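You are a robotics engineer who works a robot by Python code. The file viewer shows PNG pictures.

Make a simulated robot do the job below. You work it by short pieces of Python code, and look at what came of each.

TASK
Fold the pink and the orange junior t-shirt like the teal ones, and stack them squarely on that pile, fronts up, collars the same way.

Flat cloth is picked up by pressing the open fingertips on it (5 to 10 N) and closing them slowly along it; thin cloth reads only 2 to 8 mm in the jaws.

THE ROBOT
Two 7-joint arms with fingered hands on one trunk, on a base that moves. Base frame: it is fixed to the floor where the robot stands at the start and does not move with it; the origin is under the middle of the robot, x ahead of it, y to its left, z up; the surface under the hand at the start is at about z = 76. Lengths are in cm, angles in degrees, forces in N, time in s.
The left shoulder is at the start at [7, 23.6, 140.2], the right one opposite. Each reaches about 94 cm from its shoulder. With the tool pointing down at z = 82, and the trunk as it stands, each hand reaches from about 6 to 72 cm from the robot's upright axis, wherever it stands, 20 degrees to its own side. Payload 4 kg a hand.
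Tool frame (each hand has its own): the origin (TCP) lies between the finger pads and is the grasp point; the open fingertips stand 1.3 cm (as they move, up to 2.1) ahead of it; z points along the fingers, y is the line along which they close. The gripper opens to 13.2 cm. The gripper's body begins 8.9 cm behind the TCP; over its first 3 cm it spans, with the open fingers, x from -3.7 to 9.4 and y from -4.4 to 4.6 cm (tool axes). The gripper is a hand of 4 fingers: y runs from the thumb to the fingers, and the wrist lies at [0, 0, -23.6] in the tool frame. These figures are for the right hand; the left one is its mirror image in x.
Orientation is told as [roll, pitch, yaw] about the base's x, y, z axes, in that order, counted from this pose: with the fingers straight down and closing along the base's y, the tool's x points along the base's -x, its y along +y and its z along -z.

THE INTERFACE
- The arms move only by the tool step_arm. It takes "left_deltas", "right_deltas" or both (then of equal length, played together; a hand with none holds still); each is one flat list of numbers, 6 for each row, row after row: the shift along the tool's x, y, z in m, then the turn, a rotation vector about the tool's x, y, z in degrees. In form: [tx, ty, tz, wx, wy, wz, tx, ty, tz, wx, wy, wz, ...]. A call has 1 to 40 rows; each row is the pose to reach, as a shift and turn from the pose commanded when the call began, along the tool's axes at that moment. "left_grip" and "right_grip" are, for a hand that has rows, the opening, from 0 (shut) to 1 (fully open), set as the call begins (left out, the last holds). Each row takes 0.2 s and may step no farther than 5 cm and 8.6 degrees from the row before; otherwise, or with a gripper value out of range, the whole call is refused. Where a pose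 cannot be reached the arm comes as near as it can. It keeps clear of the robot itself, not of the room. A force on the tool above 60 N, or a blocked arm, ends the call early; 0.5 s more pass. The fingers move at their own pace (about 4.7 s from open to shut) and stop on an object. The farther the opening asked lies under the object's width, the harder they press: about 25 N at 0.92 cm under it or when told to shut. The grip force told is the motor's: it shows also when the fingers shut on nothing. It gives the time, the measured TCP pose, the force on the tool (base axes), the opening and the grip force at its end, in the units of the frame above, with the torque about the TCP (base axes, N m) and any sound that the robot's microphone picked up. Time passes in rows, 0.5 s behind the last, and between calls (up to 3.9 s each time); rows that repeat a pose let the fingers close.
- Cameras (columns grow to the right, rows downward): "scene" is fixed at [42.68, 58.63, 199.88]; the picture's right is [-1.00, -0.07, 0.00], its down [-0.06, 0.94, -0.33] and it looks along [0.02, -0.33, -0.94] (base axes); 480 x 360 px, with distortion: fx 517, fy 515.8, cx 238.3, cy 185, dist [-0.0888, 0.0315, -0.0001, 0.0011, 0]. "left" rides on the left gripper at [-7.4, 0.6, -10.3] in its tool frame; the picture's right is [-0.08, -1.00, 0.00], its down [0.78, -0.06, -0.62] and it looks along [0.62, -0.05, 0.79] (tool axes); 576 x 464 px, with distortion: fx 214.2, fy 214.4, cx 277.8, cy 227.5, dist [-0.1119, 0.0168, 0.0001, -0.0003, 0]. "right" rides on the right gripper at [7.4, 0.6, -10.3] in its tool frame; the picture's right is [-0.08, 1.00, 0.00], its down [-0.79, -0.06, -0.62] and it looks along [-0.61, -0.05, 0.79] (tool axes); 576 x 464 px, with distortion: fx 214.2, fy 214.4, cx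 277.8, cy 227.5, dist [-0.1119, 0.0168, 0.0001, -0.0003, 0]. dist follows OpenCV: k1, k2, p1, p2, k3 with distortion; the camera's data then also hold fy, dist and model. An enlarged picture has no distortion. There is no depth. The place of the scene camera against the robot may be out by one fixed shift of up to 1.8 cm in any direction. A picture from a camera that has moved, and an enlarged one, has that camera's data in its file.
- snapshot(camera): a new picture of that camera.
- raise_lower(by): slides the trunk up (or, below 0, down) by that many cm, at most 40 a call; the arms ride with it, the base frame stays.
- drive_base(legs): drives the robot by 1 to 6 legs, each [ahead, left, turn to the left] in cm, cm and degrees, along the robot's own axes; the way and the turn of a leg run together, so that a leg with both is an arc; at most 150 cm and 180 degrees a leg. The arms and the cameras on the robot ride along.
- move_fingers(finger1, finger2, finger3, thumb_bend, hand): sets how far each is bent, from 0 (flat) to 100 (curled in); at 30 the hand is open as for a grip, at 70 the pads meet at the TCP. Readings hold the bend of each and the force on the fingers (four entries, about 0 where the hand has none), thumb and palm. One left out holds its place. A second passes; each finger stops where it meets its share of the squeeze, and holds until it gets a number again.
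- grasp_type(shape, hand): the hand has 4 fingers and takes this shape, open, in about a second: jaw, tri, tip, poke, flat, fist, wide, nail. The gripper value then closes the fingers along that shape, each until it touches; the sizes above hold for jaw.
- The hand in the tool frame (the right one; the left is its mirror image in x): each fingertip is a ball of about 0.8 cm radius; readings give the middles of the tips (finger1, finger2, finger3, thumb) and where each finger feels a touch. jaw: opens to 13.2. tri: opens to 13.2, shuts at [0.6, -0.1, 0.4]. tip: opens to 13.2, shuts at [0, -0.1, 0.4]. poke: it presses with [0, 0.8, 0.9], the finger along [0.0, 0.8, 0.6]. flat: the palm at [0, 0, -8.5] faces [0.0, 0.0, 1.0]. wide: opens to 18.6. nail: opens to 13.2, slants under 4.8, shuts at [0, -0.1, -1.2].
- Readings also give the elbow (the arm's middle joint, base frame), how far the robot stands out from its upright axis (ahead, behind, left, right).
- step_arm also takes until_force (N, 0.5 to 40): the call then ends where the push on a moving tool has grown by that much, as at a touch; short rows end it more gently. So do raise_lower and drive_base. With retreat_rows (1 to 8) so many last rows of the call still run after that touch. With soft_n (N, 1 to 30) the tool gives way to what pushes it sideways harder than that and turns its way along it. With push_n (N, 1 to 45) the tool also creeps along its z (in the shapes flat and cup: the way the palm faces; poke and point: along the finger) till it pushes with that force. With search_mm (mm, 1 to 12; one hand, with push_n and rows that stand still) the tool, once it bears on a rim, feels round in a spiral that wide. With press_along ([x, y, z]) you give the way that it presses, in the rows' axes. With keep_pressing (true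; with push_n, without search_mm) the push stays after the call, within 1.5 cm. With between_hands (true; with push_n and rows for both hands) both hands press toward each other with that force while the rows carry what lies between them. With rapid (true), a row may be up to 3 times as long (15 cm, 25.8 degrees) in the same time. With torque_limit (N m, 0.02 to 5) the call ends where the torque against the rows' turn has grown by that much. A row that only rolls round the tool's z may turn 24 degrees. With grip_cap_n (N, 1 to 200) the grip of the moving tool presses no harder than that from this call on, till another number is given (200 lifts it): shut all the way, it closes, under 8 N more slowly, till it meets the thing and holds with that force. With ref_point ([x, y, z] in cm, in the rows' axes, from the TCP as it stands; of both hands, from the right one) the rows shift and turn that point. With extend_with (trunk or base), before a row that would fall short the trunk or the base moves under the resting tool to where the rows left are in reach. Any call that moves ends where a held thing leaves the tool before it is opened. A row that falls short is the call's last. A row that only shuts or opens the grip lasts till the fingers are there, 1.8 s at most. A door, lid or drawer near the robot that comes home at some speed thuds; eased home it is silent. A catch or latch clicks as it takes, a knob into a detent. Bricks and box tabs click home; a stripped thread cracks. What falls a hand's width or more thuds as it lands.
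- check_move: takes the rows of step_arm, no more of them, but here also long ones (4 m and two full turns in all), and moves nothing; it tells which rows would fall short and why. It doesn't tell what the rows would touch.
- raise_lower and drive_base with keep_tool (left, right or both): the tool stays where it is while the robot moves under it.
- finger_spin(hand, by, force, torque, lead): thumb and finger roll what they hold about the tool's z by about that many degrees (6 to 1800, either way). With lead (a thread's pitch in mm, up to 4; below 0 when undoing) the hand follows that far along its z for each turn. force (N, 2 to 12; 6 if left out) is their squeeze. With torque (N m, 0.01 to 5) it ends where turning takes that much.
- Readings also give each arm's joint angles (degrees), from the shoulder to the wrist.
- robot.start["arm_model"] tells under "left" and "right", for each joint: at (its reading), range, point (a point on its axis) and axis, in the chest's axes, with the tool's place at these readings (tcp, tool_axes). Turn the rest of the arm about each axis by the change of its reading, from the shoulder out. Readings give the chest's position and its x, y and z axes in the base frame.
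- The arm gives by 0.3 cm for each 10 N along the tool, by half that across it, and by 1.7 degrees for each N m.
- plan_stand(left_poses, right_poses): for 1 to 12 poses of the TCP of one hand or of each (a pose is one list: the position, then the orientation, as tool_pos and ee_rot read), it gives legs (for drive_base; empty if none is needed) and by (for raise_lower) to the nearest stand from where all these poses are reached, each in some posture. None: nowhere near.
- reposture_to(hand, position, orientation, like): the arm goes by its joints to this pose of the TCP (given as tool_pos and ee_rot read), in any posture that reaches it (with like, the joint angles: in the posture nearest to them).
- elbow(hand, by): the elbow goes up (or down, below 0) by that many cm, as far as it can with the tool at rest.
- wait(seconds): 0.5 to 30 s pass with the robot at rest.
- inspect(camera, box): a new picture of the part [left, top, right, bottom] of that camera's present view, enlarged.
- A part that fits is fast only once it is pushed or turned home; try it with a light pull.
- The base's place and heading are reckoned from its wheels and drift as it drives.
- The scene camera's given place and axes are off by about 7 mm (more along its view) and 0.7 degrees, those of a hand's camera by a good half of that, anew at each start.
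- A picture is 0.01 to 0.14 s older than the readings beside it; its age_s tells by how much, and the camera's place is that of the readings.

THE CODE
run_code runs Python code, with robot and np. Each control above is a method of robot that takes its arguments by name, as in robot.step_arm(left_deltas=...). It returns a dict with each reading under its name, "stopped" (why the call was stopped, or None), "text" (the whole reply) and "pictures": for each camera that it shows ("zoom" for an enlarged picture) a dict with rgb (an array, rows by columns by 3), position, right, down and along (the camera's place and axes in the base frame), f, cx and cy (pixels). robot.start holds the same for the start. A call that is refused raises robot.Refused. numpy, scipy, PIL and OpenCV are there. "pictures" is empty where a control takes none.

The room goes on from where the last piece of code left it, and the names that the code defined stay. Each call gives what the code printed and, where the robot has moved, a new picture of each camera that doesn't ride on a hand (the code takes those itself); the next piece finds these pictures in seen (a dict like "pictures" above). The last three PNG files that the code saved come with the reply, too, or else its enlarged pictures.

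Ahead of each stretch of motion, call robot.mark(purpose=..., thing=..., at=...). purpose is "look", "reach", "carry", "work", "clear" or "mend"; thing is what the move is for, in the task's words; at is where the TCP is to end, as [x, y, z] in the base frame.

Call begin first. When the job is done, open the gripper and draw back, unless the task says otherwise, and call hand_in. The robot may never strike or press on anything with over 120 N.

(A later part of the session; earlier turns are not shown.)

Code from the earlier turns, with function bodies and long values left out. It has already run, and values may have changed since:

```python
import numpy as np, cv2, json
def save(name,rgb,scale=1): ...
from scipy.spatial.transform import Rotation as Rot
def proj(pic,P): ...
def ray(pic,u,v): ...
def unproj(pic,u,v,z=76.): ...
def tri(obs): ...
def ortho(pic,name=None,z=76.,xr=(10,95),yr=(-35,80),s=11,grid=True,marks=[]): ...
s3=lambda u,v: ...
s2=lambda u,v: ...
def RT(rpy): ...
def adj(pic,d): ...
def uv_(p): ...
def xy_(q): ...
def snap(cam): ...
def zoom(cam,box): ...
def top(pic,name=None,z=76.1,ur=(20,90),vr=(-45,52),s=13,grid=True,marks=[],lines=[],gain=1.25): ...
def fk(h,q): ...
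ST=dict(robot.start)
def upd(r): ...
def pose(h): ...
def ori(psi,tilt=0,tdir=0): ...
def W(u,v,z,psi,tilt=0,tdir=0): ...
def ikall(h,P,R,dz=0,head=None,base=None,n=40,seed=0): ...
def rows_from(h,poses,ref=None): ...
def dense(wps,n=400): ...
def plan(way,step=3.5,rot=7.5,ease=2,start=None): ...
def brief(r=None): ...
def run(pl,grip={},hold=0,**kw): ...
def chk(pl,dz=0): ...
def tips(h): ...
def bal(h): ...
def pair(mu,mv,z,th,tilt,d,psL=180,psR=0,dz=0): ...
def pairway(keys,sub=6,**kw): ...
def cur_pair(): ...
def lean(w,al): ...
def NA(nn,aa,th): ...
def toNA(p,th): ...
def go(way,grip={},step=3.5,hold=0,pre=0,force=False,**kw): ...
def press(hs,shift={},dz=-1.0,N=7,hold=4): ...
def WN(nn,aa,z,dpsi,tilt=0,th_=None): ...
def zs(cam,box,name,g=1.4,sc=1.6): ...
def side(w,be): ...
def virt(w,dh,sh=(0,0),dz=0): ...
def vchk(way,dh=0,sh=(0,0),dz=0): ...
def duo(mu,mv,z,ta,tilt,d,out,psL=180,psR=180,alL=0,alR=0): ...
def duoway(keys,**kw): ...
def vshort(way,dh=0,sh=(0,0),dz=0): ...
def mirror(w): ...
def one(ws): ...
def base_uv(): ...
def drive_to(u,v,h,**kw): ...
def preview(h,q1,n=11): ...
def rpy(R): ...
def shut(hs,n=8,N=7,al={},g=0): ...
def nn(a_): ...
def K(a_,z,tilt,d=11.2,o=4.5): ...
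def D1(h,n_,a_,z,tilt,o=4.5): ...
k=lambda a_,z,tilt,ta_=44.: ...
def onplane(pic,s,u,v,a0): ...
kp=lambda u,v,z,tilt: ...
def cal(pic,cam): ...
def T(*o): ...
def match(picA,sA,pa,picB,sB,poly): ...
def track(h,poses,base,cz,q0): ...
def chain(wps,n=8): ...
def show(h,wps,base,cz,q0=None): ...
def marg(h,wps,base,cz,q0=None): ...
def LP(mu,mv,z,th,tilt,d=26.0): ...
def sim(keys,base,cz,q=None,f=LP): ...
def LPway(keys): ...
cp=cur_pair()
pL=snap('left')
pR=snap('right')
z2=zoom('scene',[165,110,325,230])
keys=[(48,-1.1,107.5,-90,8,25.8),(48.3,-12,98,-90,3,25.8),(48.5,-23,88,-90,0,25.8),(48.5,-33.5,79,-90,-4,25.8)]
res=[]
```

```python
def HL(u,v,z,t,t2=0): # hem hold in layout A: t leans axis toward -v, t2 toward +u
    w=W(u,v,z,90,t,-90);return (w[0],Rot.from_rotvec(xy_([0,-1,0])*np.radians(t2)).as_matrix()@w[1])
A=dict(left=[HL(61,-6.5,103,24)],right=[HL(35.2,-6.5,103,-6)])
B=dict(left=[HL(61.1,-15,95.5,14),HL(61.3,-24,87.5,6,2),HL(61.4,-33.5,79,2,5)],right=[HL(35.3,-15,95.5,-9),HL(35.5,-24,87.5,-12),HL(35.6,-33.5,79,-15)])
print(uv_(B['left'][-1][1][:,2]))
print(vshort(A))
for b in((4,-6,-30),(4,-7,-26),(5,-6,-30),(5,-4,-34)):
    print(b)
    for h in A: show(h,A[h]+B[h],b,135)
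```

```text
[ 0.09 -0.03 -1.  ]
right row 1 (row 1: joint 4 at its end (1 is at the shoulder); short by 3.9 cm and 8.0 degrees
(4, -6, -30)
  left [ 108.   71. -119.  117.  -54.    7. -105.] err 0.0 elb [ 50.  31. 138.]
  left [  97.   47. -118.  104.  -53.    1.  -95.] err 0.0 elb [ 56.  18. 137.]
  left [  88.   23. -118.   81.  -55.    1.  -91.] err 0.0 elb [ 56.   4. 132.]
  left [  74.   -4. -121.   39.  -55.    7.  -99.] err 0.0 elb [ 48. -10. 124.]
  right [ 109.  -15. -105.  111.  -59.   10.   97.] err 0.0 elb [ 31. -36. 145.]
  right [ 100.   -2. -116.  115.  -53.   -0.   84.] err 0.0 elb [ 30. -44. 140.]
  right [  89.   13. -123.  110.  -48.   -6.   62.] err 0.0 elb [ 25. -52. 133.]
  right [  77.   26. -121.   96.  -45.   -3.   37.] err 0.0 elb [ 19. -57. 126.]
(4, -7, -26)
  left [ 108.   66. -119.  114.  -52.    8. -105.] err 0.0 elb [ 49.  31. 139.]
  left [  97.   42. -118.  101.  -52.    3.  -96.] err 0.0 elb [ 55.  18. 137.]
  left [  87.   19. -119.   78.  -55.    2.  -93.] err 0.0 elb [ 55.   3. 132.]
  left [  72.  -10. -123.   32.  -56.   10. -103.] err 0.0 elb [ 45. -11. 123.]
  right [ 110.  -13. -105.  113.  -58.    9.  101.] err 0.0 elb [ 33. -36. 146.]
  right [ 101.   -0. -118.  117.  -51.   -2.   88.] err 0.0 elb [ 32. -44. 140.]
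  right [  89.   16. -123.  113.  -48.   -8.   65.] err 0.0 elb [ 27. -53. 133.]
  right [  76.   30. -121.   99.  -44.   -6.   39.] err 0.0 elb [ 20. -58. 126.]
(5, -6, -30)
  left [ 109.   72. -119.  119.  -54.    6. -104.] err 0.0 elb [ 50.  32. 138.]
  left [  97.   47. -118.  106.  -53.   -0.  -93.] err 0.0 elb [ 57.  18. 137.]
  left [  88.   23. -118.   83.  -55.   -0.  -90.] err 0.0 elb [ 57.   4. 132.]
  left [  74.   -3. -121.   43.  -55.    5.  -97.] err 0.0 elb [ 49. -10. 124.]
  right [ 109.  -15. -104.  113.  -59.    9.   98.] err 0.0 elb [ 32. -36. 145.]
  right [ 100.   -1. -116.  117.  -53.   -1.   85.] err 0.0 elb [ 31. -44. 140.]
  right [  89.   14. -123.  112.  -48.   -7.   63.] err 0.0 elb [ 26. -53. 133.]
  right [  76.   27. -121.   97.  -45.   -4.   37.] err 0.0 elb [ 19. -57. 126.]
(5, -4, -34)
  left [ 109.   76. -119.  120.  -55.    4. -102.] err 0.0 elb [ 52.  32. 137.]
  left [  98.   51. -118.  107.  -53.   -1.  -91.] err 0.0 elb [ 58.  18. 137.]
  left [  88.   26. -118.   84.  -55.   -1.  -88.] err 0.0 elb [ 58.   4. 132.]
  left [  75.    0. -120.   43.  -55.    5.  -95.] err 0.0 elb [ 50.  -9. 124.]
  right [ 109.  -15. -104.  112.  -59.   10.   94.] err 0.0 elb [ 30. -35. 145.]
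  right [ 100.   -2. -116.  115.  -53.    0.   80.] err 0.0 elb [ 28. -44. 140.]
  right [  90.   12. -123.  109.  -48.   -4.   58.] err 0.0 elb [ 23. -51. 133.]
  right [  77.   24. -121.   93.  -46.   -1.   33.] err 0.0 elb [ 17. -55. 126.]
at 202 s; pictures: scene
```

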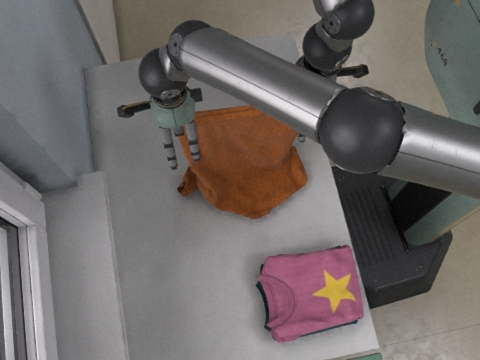

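```python
robot.mark(purpose='carry',thing='orange t-shirt',at=list(xy_([48.5,-33.5,79])))
b=base_uv();r=drive_to(b[0],b[1]-5.5,b[2])
print(vshort({h:[pose(h)] for h in('left','right')},dh=-28-base_uv()[2],sh=(4-base_uv()[0],-6-base_uv()[1])))
for h in('left','right'): show(h,[pose(h),pose(h)],(4,-6,-28),135)
```

```text
leg [-0.5 -5.5  0. ] base uvh [1.5  4.05 4.6 ]
left uvz [ 60.84  -7.22 107.5 ] psi 90 z-axis [-0.   -0.14 -0.99] F [-1.8, -0.7, -0.6] w 0.36 gf 24.8 ff [0.0, 0.0, 0.0, 0.1, 0.1, 0.1] 
    q [112.5, -18.0, -128.0, 58.5, -49.1, 42.4, -97.2] elb [ 38.  17. 145.]
right uvz [ 35.05  -7.07 107.41] psi 90 z-axis [ 0.   -0.13 -0.99] F [1.4, 0.3, -0.2] w 0.0 gf 24.9 ff [0.0, 0.0, 0.0, 0.0, 0.0, 0.0] 
    q [126.3, 21.3, -118.2, 141.0, -63.2, 14.9, 117.8] elb [ 39. -27. 153.]
t 203.6 stopped None base [0.4, 4.3, 19.6] chest z 134.79
right row 1 (row 1: the arm would meet the robot's body; short by 1.0 cm and 1.0 degrees
  left [ 117.   53. -120.  112.  -68.   12.  -94.] err 0.0 elb [ 52.  24. 144.]
  left [ 116.   53. -119.  112.  -69.   12.  -94.] err 0.0 elb [ 52.  24. 144.]
  right [ 120.  -22. -101.  107.  -68.   22.  101.] err 0.0 elb [ 31. -29. 150.]
  right [ 120.  -22. -100.  107.  -69.   22.  101.] err 0.0 elb [ 31. -29. 150.]
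at 204 s; pictures: scene
```

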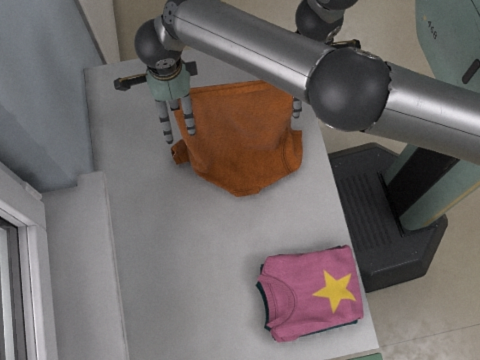

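```python
B=dict(left=[HL(61.0,-15.5,99,8),HL(61.2,-24.5,89,7,2),HL(61.3,-33.5,79,5,5)],right=[HL(35.2,-15.5,99,-2),HL(35.4,-24.5,89,-10),HL(35.5,-33.5,79,-15)])
b0=base_uv()
for b in((4,-5,-25),(3,-4,-28),(4,-3,-28),(4,-6,-22),(3,-5,-26)):
    kw=dict(dh=b[2]-b0[2],sh=(b[0]-b0[0],b[1]-b0[1]))
    print(b,vshort({h:[pose(h)] for h in B},**kw),'|',vshort({h:[pose(h)]+B[h] for h in B},**kw))
```

```text
(4, -5, -25) OK | OK
(3, -4, -28) OK | OK
(4, -3, -28) OK | OK
(4, -6, -22) OK | OK
(3, -5, -26) OK | OK
at 205 s; pictures: scene
```

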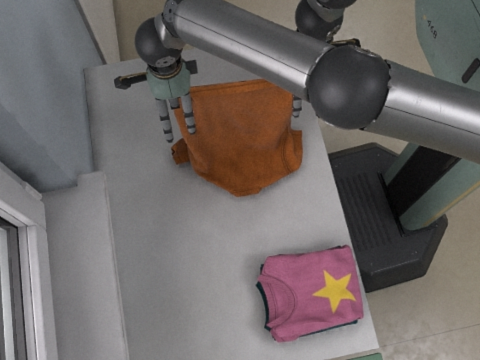

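```python
r=drive_to(4,-5.3,-23,keep_tool='both')
if not ST['stopped']:
    r=go(B,step=2.5)
pS=snap('scene');pL=snap('left');pR=snap('right')
z2=zoom('scene',[120,20,360,200]);top(z2,'T.png',z=76.3,ur=(22,72),vr=(-42,16),s=16,gain=1.5);save('L.png',np.clip(pL['rgb']*1.3,0,255).astype(np.uint8),1.6);save('R.png',np.clip(pR['rgb']*1.3,0,255).astype(np.uint8),1.6)
```

```text
leg [  4.   -8.9 -27.6] base uvh [  3.64  -4.93 -23.5 ]
left uvz [ 60.75  -7.07 107.54] psi 89 z-axis [-0.   -0.15 -0.99] F [-1.9, -0.7, -0.1] w 0.36 gf 25.0 ff [0.0, 0.1, 0.0, 0.0, 0.1, 0.0] 
    q [125.5, 38.5, -133.8, 109.6, -53.6, 18.8, -89.3] elb [ 50.  22. 150.]
right uvz [ 35.01  -6.74 107.45] psi 89 z-axis [-0.   -0.14 -0.99] F [1.7, 0.6, -0.1] w 0.0 gf 24.9 ff [0.1, 0.1, 0.1, 0.0, 0.0, 0.0] 
    q [124.7, -18.1, -104.2, 112.2, -62.1, 23.5, 107.0] elb [ 31. -28. 152.]
t 209.7 stopped None base [4.79, -3.82, -8.5] chest z 134.86
left uvz [ 61.32 -33.88  78.94] psi 90 z-axis [ 0.09 -0.09 -0.99] F [-1.7, -0.6, -0.6] w 0.36 gf 25.4 ff [0.0, 0.0, 0.1, 0.0, 0.0, 0.0] 
    q [71.0, -18.9, -134.8, 21.3, -49.6, 21.8, -98.6] elb [ 41. -10. 122.]
right uvz [ 35.39 -33.7   78.94] psi 90 z-axis [-0.    0.26 -0.97] F [1.7, 0.6, -0.1] w 0.0 gf 24.6 ff [0.0, 0.1, 0.0, 0.0, 0.0, 0.0] 
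    q [78.4, 35.4, -124.1, 101.3, -41.7, -5.2, 37.4] elb [ 20. -58. 127.]
t 213.9 stopped None base [4.79, -3.81, -8.5] chest z 134.88
at 215 s; pictures: scene, T.png, L.png, R.png
```

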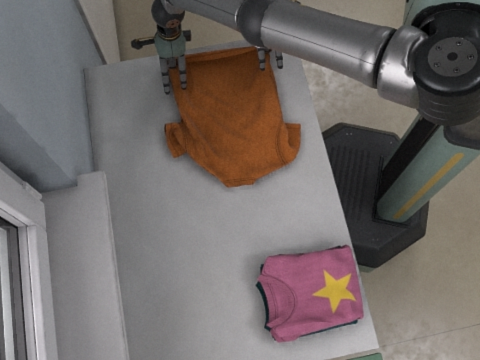

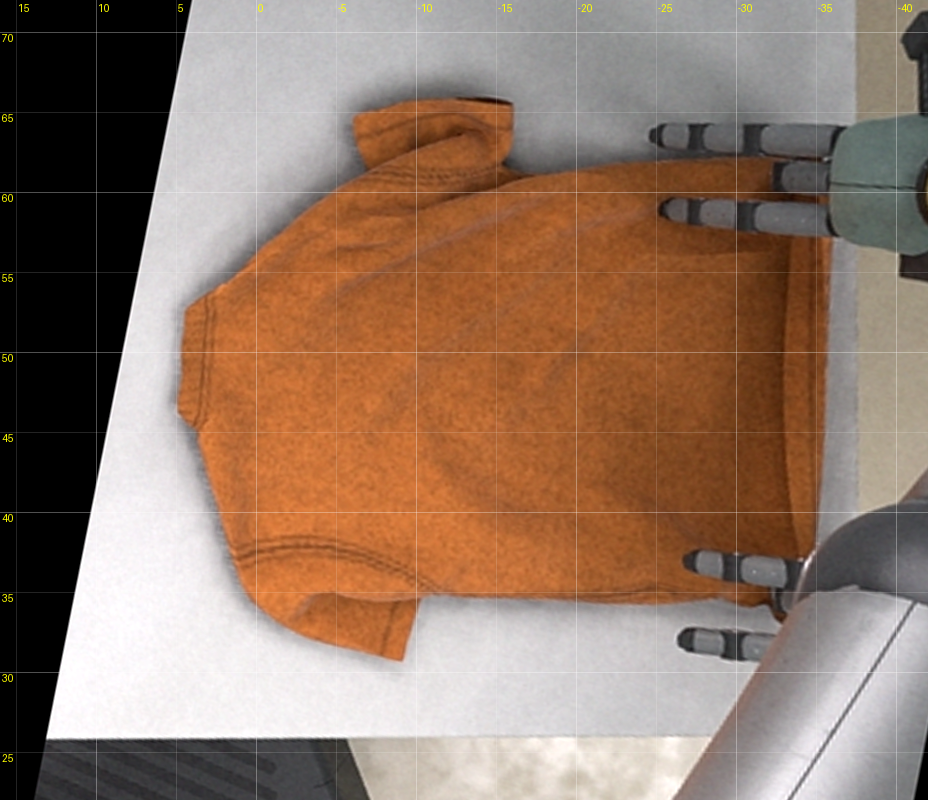

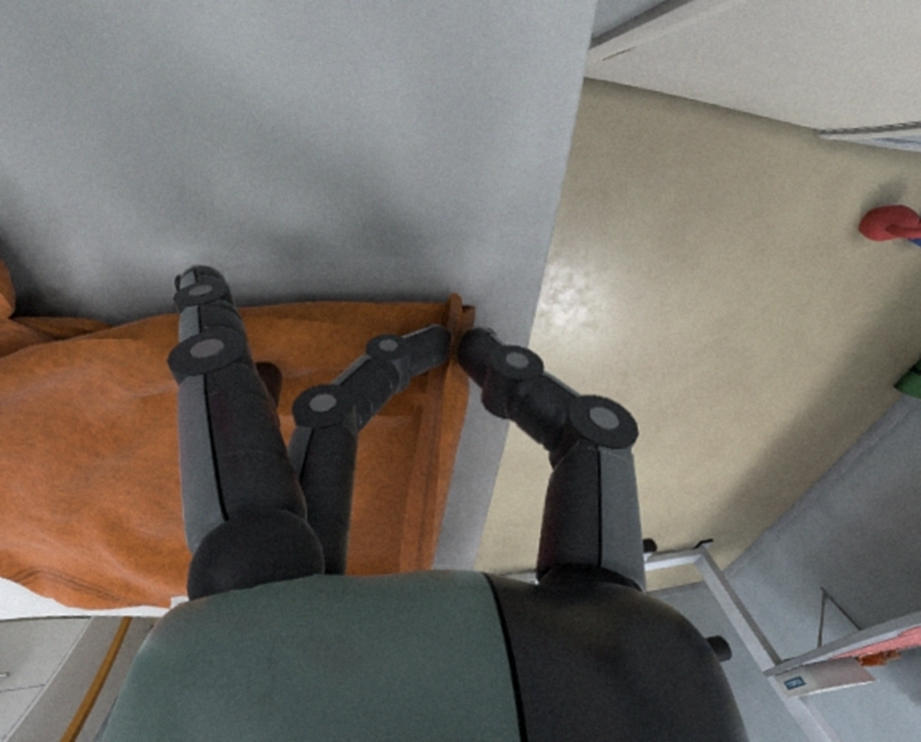

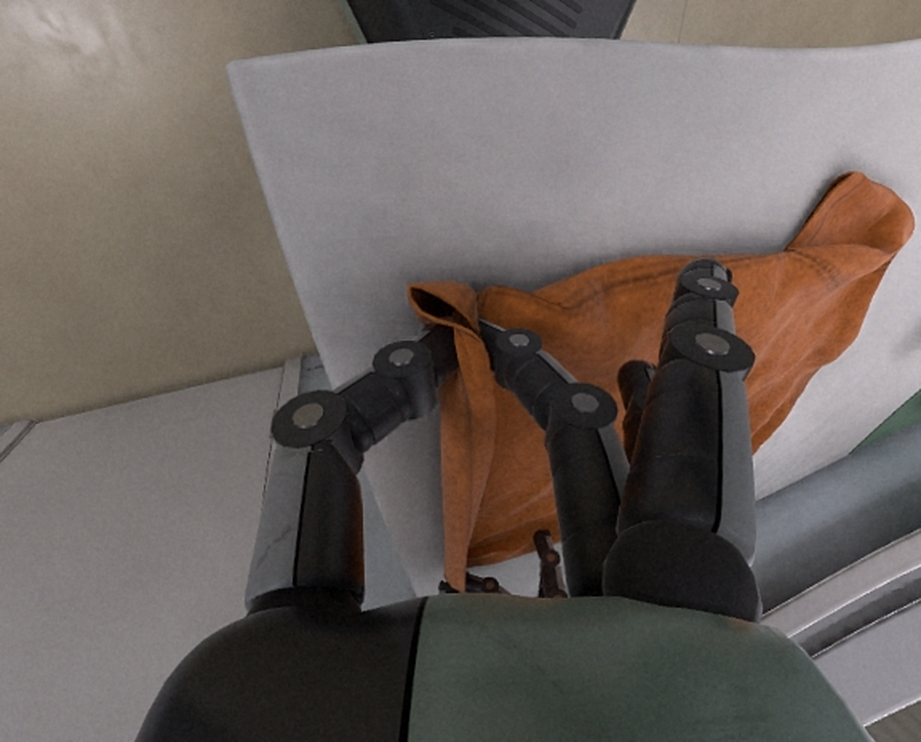

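```python
zs('left',[140,150,320,295],'z1.png',1.8,1.6);zs('left',[0,120,170,256],'z2.png',1.8,1.6);zs('scene',[150,50,230,190],'z3.png',1.6,2.0);0
```

```text
at 215 s; pictures: z1.png, z2.png, z3.png
```

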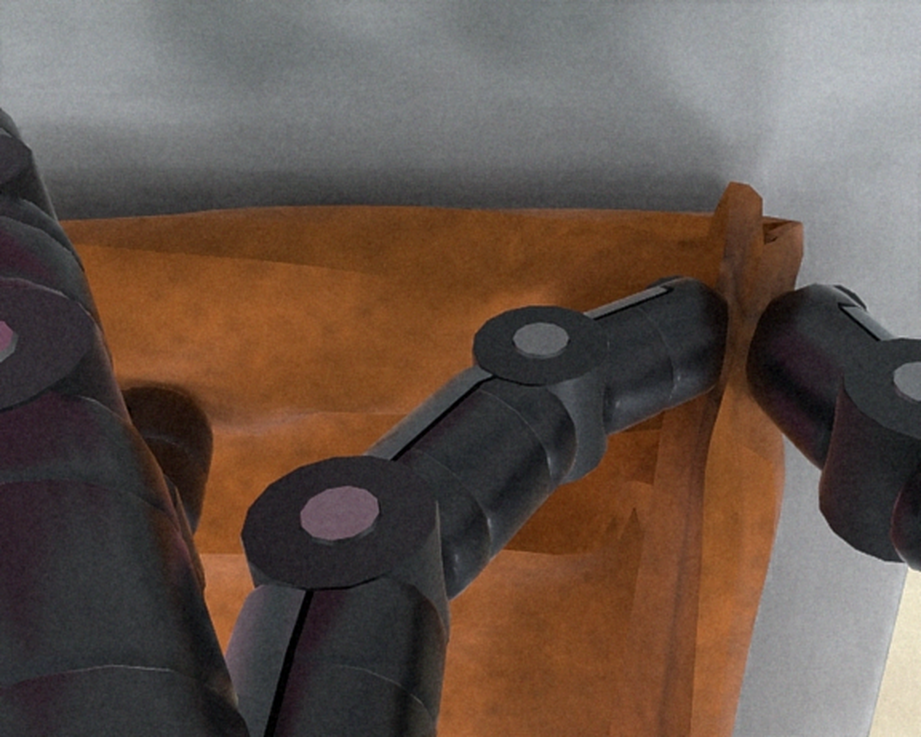

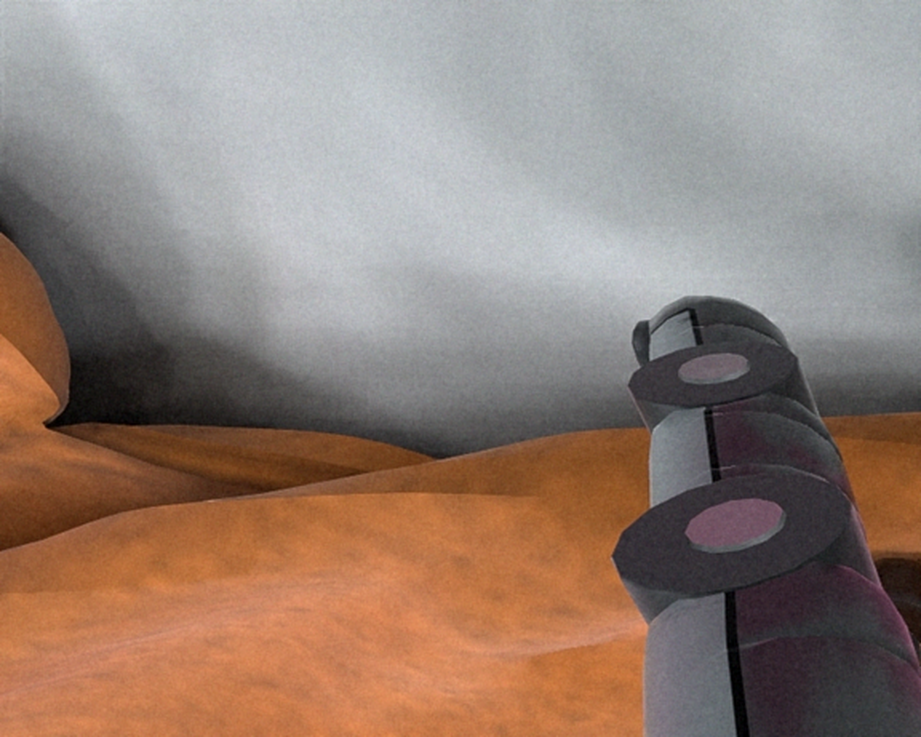

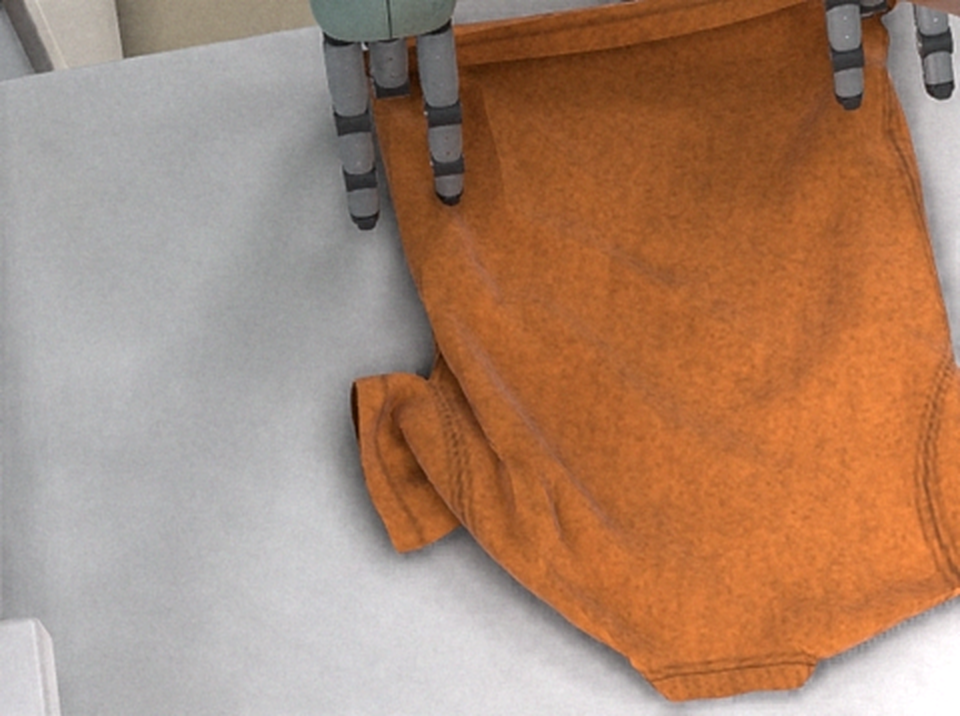

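```python
robot.mark(purpose='mend',thing='orange t-shirt',at=list(xy_([64,-14,90])))
r=go(dict(left=[HL(60.2,-32.8,86.5,8,4)]),step=3)
r=go(dict(left=[HL(61,-32,89,6,4),HL(63,-22,92,3,2),HL(64.2,-11,88,0,0)]),grip=dict(left=.27),pre=4,step=3.5)
pS=snap('scene');pL=snap('left');pR=snap('right')
z2=zoom('scene',[120,20,360,200]);top(z2,'T.png',z=76.3,ur=(22,72),vr=(-42,16),s=16,gain=1.5);save('L.png',np.clip(pL['rgb']*1.4,0,255).astype(np.uint8),1.8)
```

```text
left uvz [ 60.14 -32.61  86.56] psi 89 z-axis [ 0.07 -0.14 -0.99] F [-2.1, -0.4, -1.4] w 0.36 gf 24.8 ff [0.0, 0.0, 0.0, 0.0, 0.0, 0.1] 
    q [84.0, -1.5, -118.1, 56.8, -54.4, 5.8, -93.6] elb [ 50.  -3. 130.]
right uvz [ 35.46 -33.66  78.98] psi 90 z-axis [-0.    0.26 -0.97] F [1.3, 0.7, 0.6] w 0.0 gf 24.7 ff [0.0, 0.0, 0.1, 0.0, 0.0, 0.1] 
    q [78.4, 35.4, -124.1, 101.4, -41.8, -5.3, 37.5] elb [ 20. -58. 127.]
t 216.3 stopped None base [4.79, -3.81, -8.5] chest z 134.87
left uvz [ 64.13 -11.07  87.97] psi 90 z-axis [-0.01  0.   -1.  ] F [0.2, -0.1, 0.0] w 3.74 gf 0.0 ff [0.1, 0.0, 0.1, 0.1, 0.1, 0.0] 
    q [91.0, 24.6, -122.2, 79.9, -58.9, 6.2, -99.6] elb [ 54.  12. 134.]
right uvz [ 35.48 -33.63  78.99] psi 90 z-axis [-0.    0.26 -0.97] F [-0.1, 0.3, 0.1] w 0.0 gf 24.7 ff [0.0, 0.0, 0.0, 0.0, 0.0, 0.0] 
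    q [78.4, 35.4, -124.1, 101.4, -41.7, -5.3, 37.5] elb [ 20. -58. 127.]
t 221.1 stopped None base [4.79, -3.81, -8.5] chest z 134.88
at 222 s; pictures: scene, T.png, L.png
```

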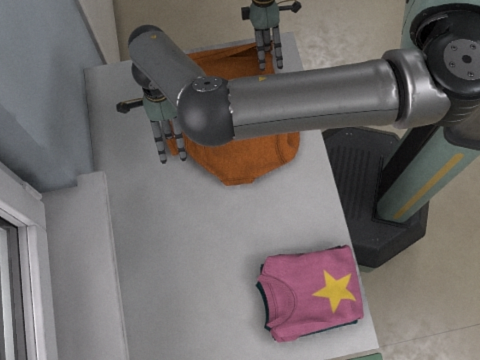

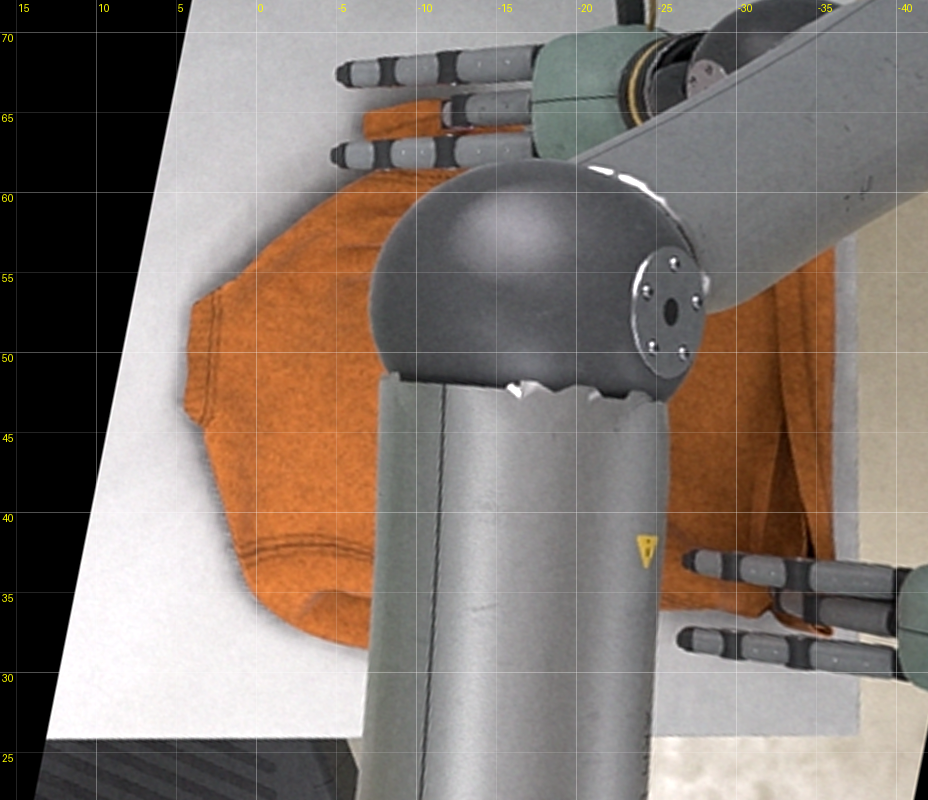

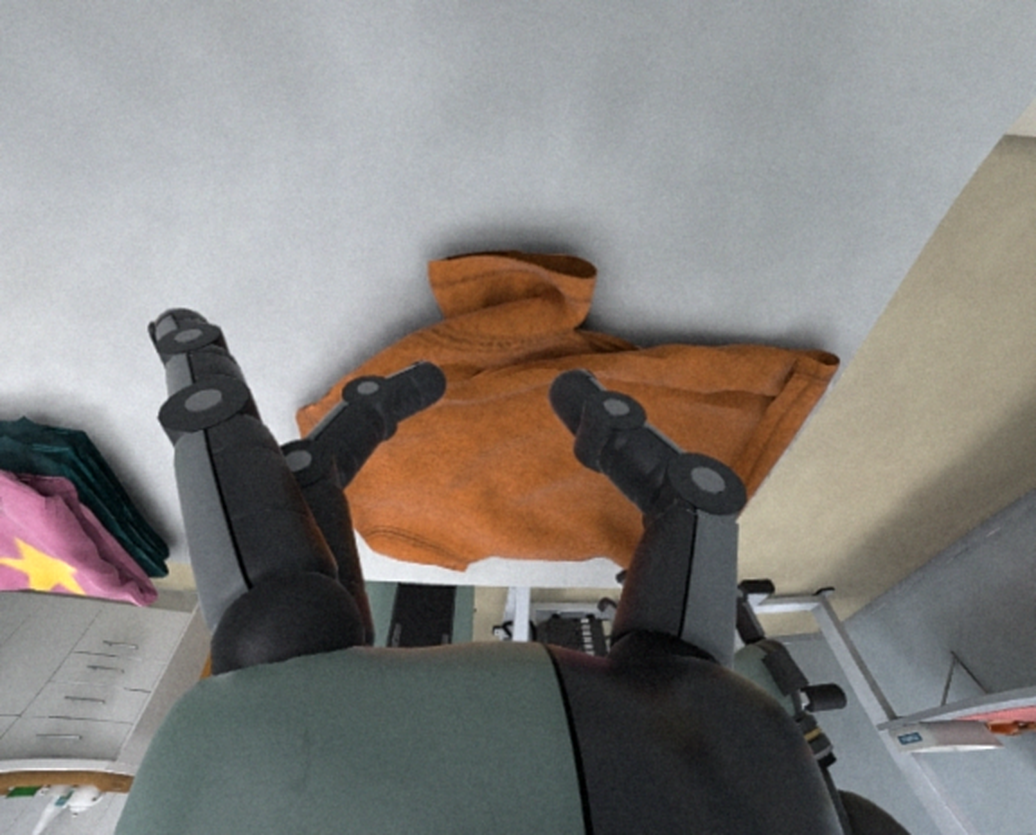

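```python
z1=zs('left',[215,120,355,232],'z1.png',1.7,1.6);z3=zs('left',[360,165,480,262],'z3.png',1.7,1.6)
top(pL,'T.png',z=76.5,ur=(50,72),vr=(-42,4),s=22,gain=1.6,marks=[t[:2] for t in tips('left')]);print(tips('left'))
```

```text
[array([66.39, -1.28, 88.8 ]), array([64.1 , -8.47, 87.51]), array([61.89, -0.71, 89.26]), array([ 64.17, -13.84,  87.68])]
at 222 s; pictures: z1.png, z3.png, T.png
```

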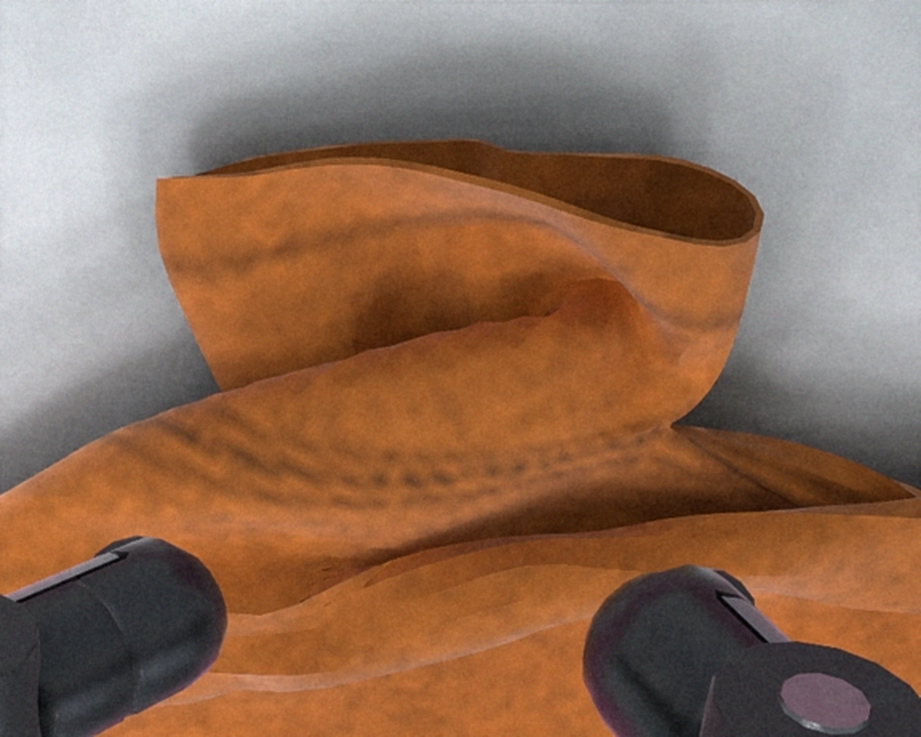

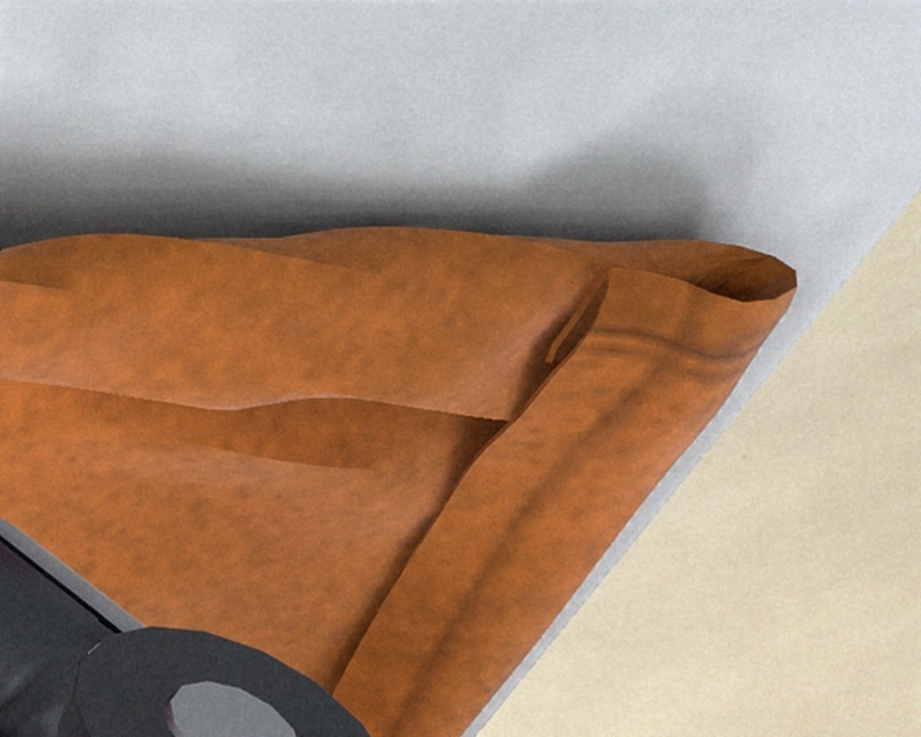

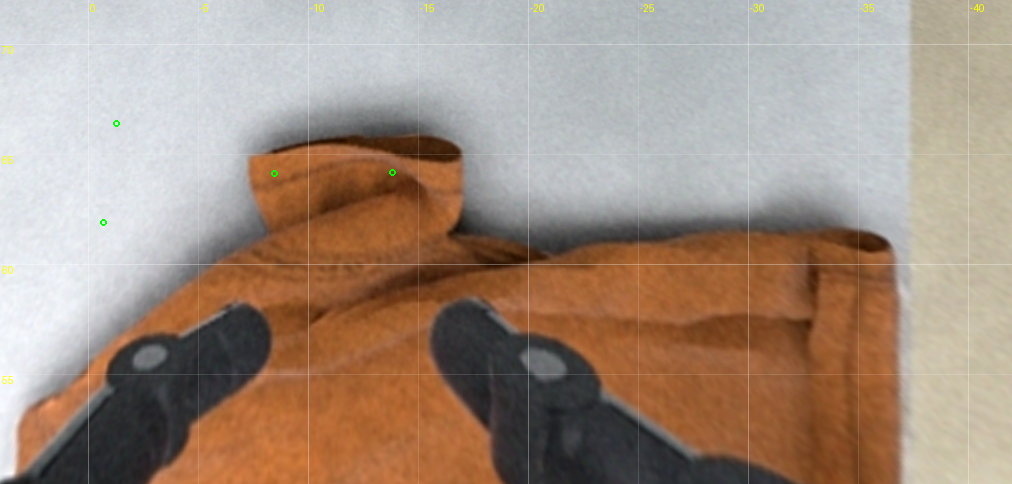

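```python
robot.mark(purpose='reach',thing='orange t-shirt',at=list(xy_([63.8,-9.8,77.6])))
w=lambda z:lean(W(63.8,-9.85,z,90),-1.2)
r=go(dict(left=[w(83),w(79.2)]),grip=dict(left=.2),step=2.5)
print(tips('left'))
pL=snap('left');z1=zs('left',[205,130,345,242],'z1.png',1.7,1.6)
print([ (proj(z1,xy_([t[0],t[1],76.3]))*1.6).round() for t in tips('left')])
top(pL,'T.png',z=76.5,ur=(56,70),vr=(-20,0),s=40,gain=1.6,marks=[t[:2] for t in tips('left')]);0
```

```text
left uvz [63.8  -9.91 79.18] psi 90 z-axis [-0.01  0.02 -1.  ] F [-0.2, 0.0, 0.1] w 2.68 gf 0.0 ff [0.1, 0.0, 0.1, 0.0, 0.1, 0.0] 
    q [81.3, 20.9, -125.0, 69.9, -52.4, 4.3, -103.3] elb [ 54.  10. 128.]
right uvz [ 35.48 -33.63  78.99] psi 90 z-axis [-0.    0.26 -0.97] F [0.0, 0.4, 0.0] w 0.0 gf 25.3 ff [0.0, 0.0, 0.0, 0.0, 0.0, 0.0] 
    q [78.4, 35.4, -124.1, 101.4, -41.7, -5.3, 37.5] elb [ 20. -58. 127.]
t 223.5 stopped None base [4.79, -3.81, -8.5] chest z 134.88
[array([66.09,  0.11, 80.44]), array([63.81, -7.77, 78.66]), array([61.54,  0.26, 80.6 ]), array([ 63.85, -12.14,  78.84])]
[array([-544.,  160.]), array([260., 425.]), array([-411.,  540.]), array([649., 452.])]
at 224 s; pictures: scene, z1.png, T.png
```

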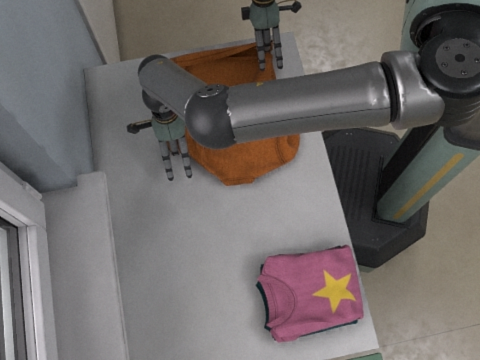

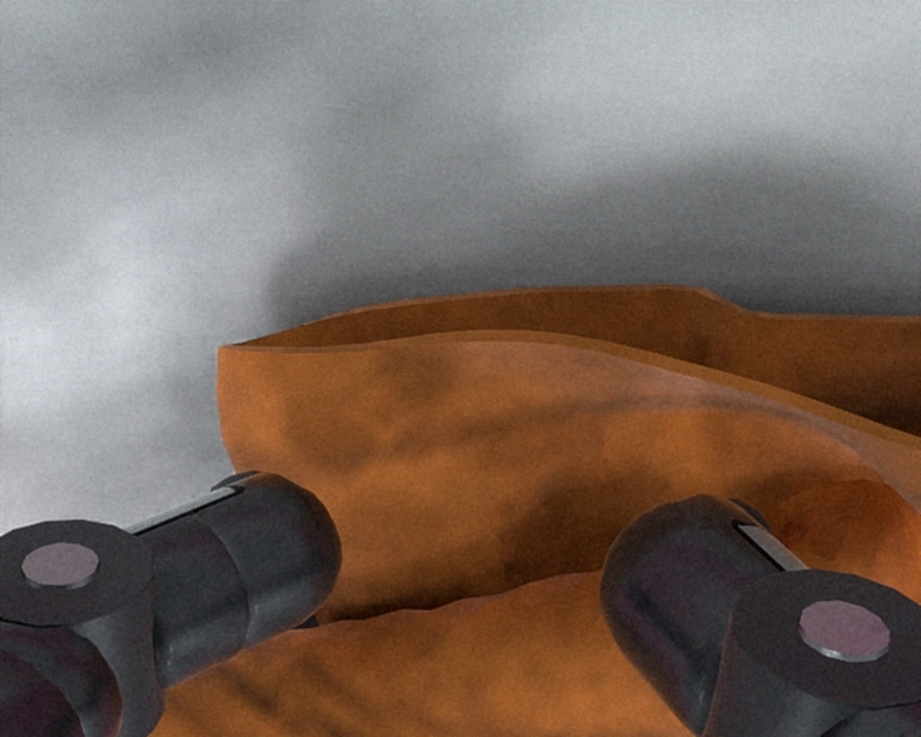

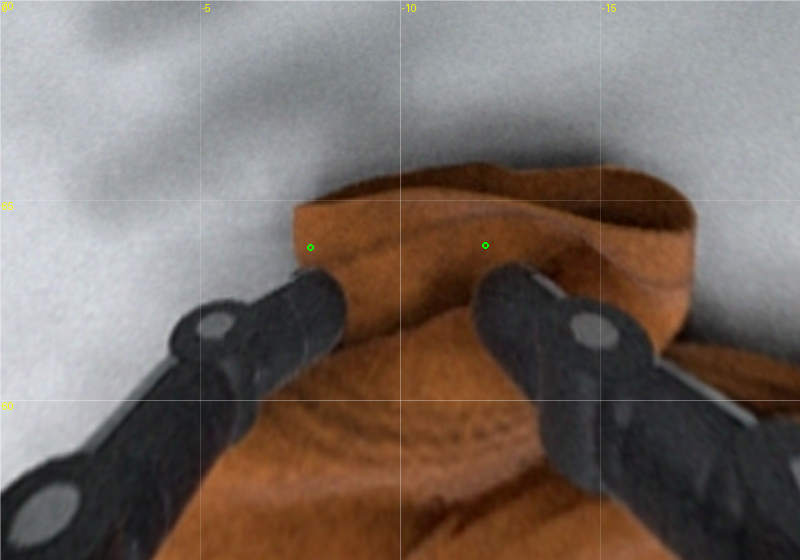

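```python
r=press(['left'],shift=dict(left=[-.25,-.15]),dz=-1.6,N=6,hold=4);print(tips('left'),ST['left_finger forces'])
```

```text
left z 77.44 F [0.0, 0.8, 6.6] centre of press [ 0.01 -2.36]
[array([65.92,  0.01, 78.66]), array([63.67, -7.89, 76.91]), array([61.34,  0.24, 78.76]), array([ 63.61, -12.21,  77.  ])] [0.0, 0.1, 0.0, 0.0, 0.0, 0.0]
at 226 s; pictures: scene
```

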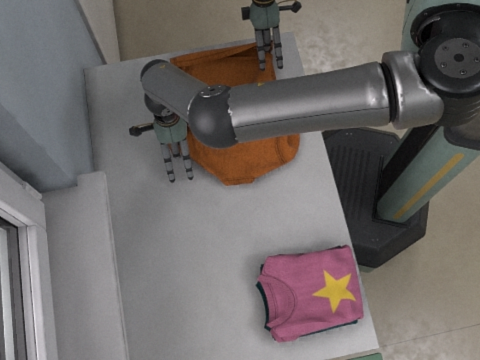

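```python
r=upd(robot.step_arm(left_deltas=[0,0,0,2.2,0,0]*3,push_n=6));print(bal('left'),tips('left'),ST['left_contact_force'])
if abs(bal('left')[1])<2.0:
    r=shut(['left'],n=8,N=6)
pL=snap('left');z1=zs('left',[205,130,345,242],'z1.png',1.7,1.6)
```

```text
[-0.94 -0.36] [array([65.91,  0.08, 78.33]), array([63.67, -7.87, 76.82]), array([61.33,  0.31, 78.41]), array([ 63.7 , -12.49,  77.02])] [-0.7, 1.2, 5.9]
left uvz [ 63.65 -10.13  77.42] psi 90 z-axis [ 0.   -0.02 -1.  ] F [0.3, -0.7, 4.6] w 0.03 gf 24.8 ff [0.1, 0.0, 0.0, 0.0, 0.1, 0.0] 
    q [79.1, 21.6, -124.8, 69.0, -48.9, 3.4, -104.4] elb [ 53.  10. 127.]
right uvz [ 35.45 -33.63  78.99] psi 90 z-axis [-0.    0.26 -0.97] F [-0.1, 0.1, -0.1] w 0.0 gf 26.0 ff [0.0, 0.0, 0.1, 0.0, 0.0, 0.0] 
    q [78.4, 35.4, -124.1, 101.3, -41.8, -5.2, 37.5] elb [ 20. -58. 127.]
t 230.3 stopped None base [4.79, -3.81, -8.5] chest z 134.87
{'left': [23.0, 70.0, 27.0, 70.0]}
at 230 s; pictures: scene, z1.png
```

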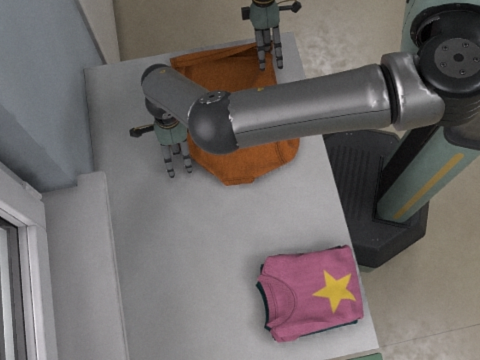

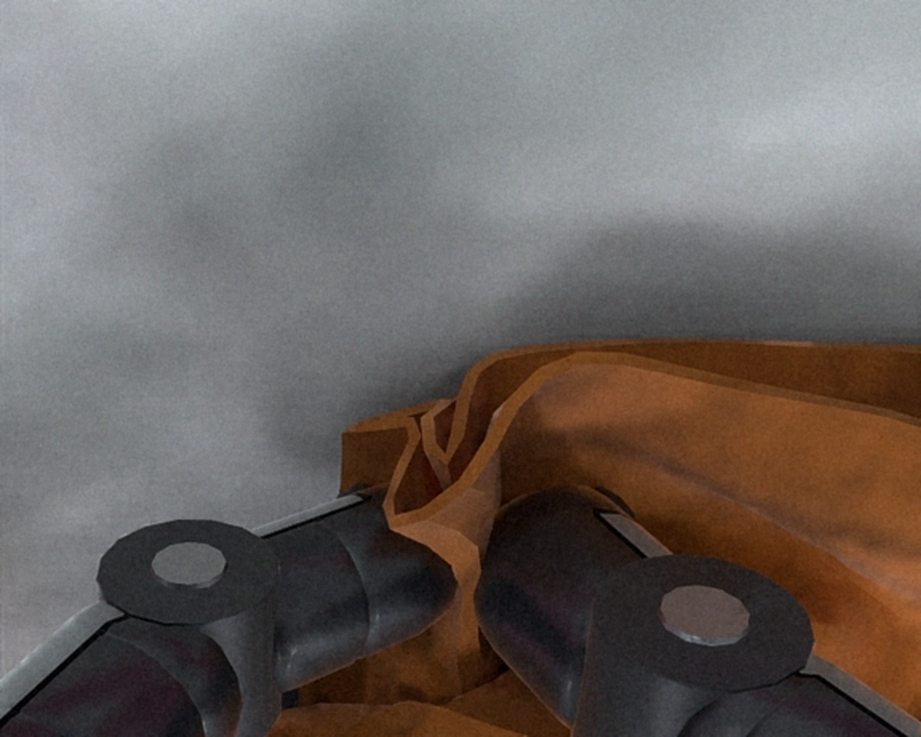

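```python
robot.mark(purpose='mend',thing='orange t-shirt',at=list(xy_([68.7,-7.5,92])))
r=go(dict(left=[W(65.3,-9.6,81,88),W(68,-8.3,86,82),W(68.7,-7.5,92,76)]),step=2.0)
print(np.linalg.norm(pose('left')[0]-pose('right')[0]))
pS=snap('scene');pL=snap('left');pR=snap('right')
z2=zoom('scene',[120,20,360,200]);top(z2,'T.png',z=76.3,ur=(22,80),vr=(-42,16),s=15,gain=1.5);save('L.png',np.clip(pL['rgb']*1.4,0,255).astype(np.uint8),1.8);save('R.png',np.clip(pR['rgb']*1.4,0,255).astype(np.uint8),1.6)
```

```text
left uvz [68.67 -7.41 91.75] psi 76 z-axis [-0.01 -0.   -1.  ] F [-0.4, -0.3, -0.6] w 0.0 gf 24.9 ff [0.1, 0.1, 0.1, 0.0, 0.1, 0.0] 
    q [96.7, 27.9, -126.1, 77.5, -58.7, 12.7, -119.5] elb [ 54.  14. 137.]
right uvz [ 35.49 -33.61  79.  ] psi 90 z-axis [-0.    0.26 -0.97] F [0.2, 0.3, -0.2] w 0.0 gf 24.8 ff [0.0, 0.1, 0.1, 0.0, 0.0, 0.0] 
    q [78.4, 35.4, -124.1, 101.4, -41.7, -5.3, 37.5] elb [ 20. -58. 127.]
t 232.7 stopped None base [4.79, -3.81, -8.5] chest z 134.86
44.1627150433485
at 233 s; pictures: scene, T.png, L.png, R.png
```

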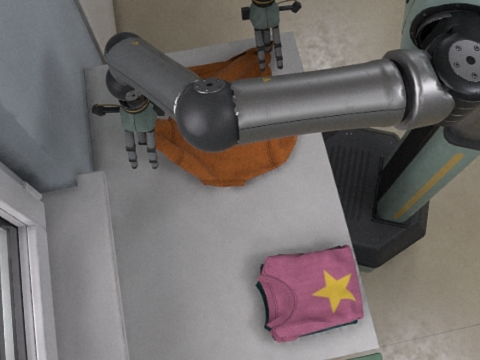

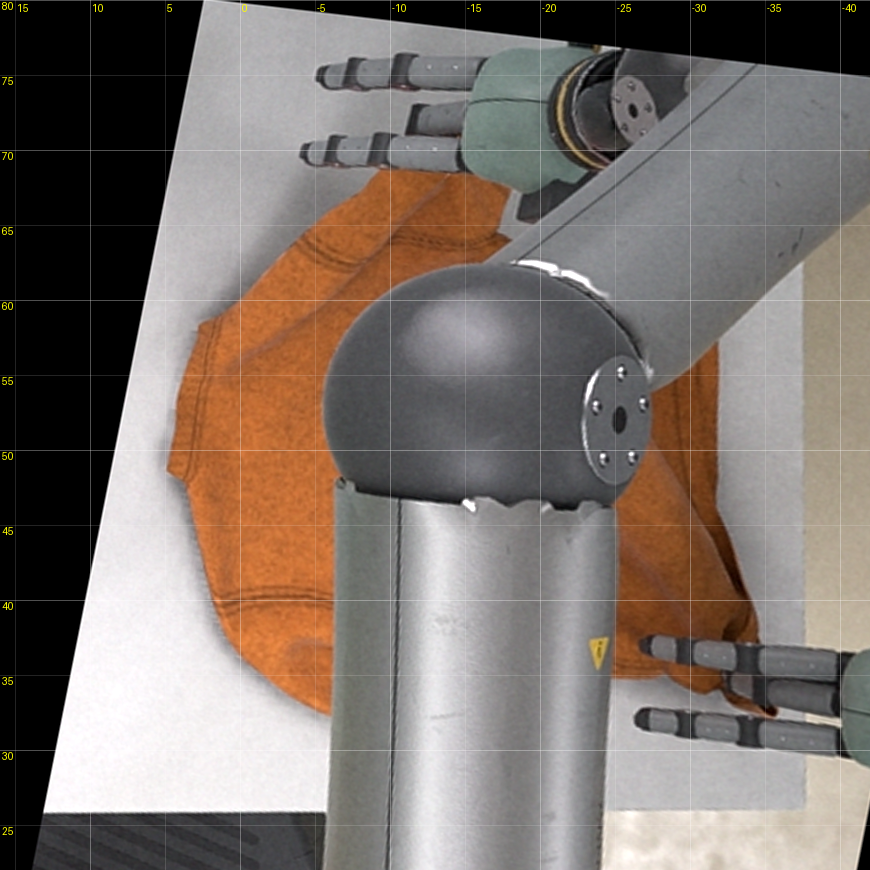

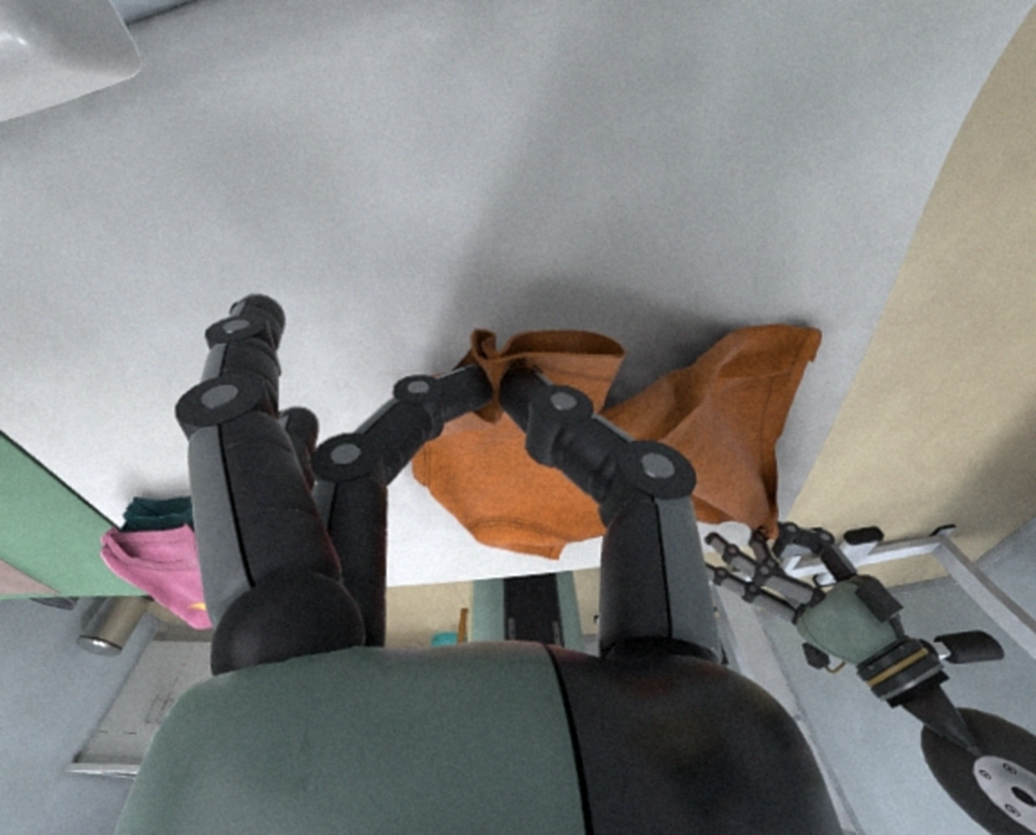

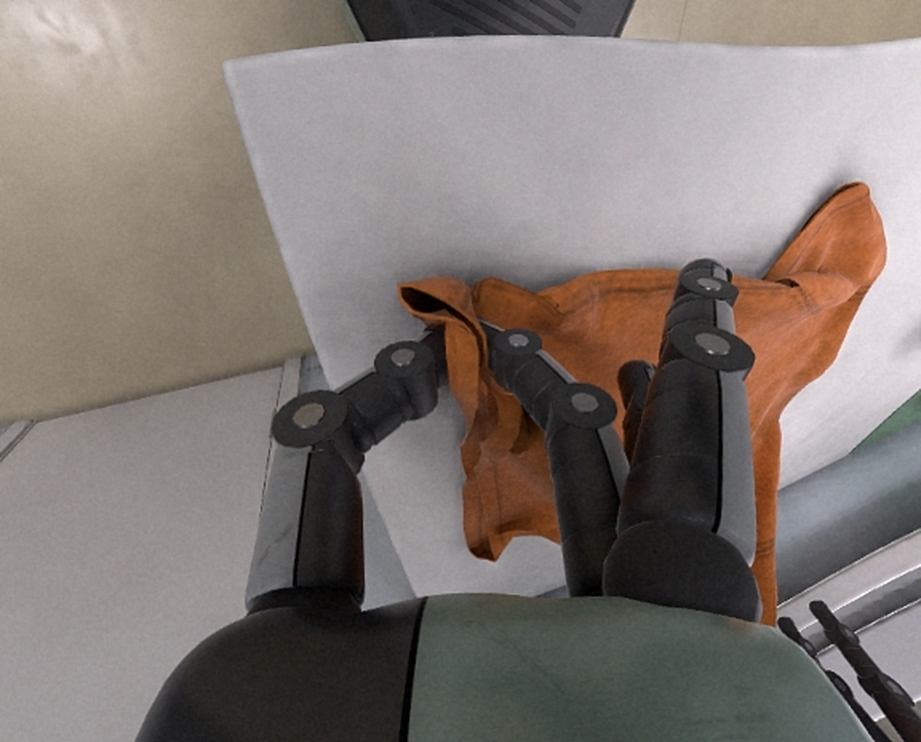

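```python
z1=zs('left',[335,165,475,300],'z1.png',1.7,1.6);z3=zs('right',[270,240,380,360],'z3.png',1.7,1.6)
top(pL,'T.png',z=76.3,ur=(35,72),vr=(-40,-10),s=22,gain=1.6);0
```

```text
at 233 s; pictures: z1.png, z3.png, T.png
```

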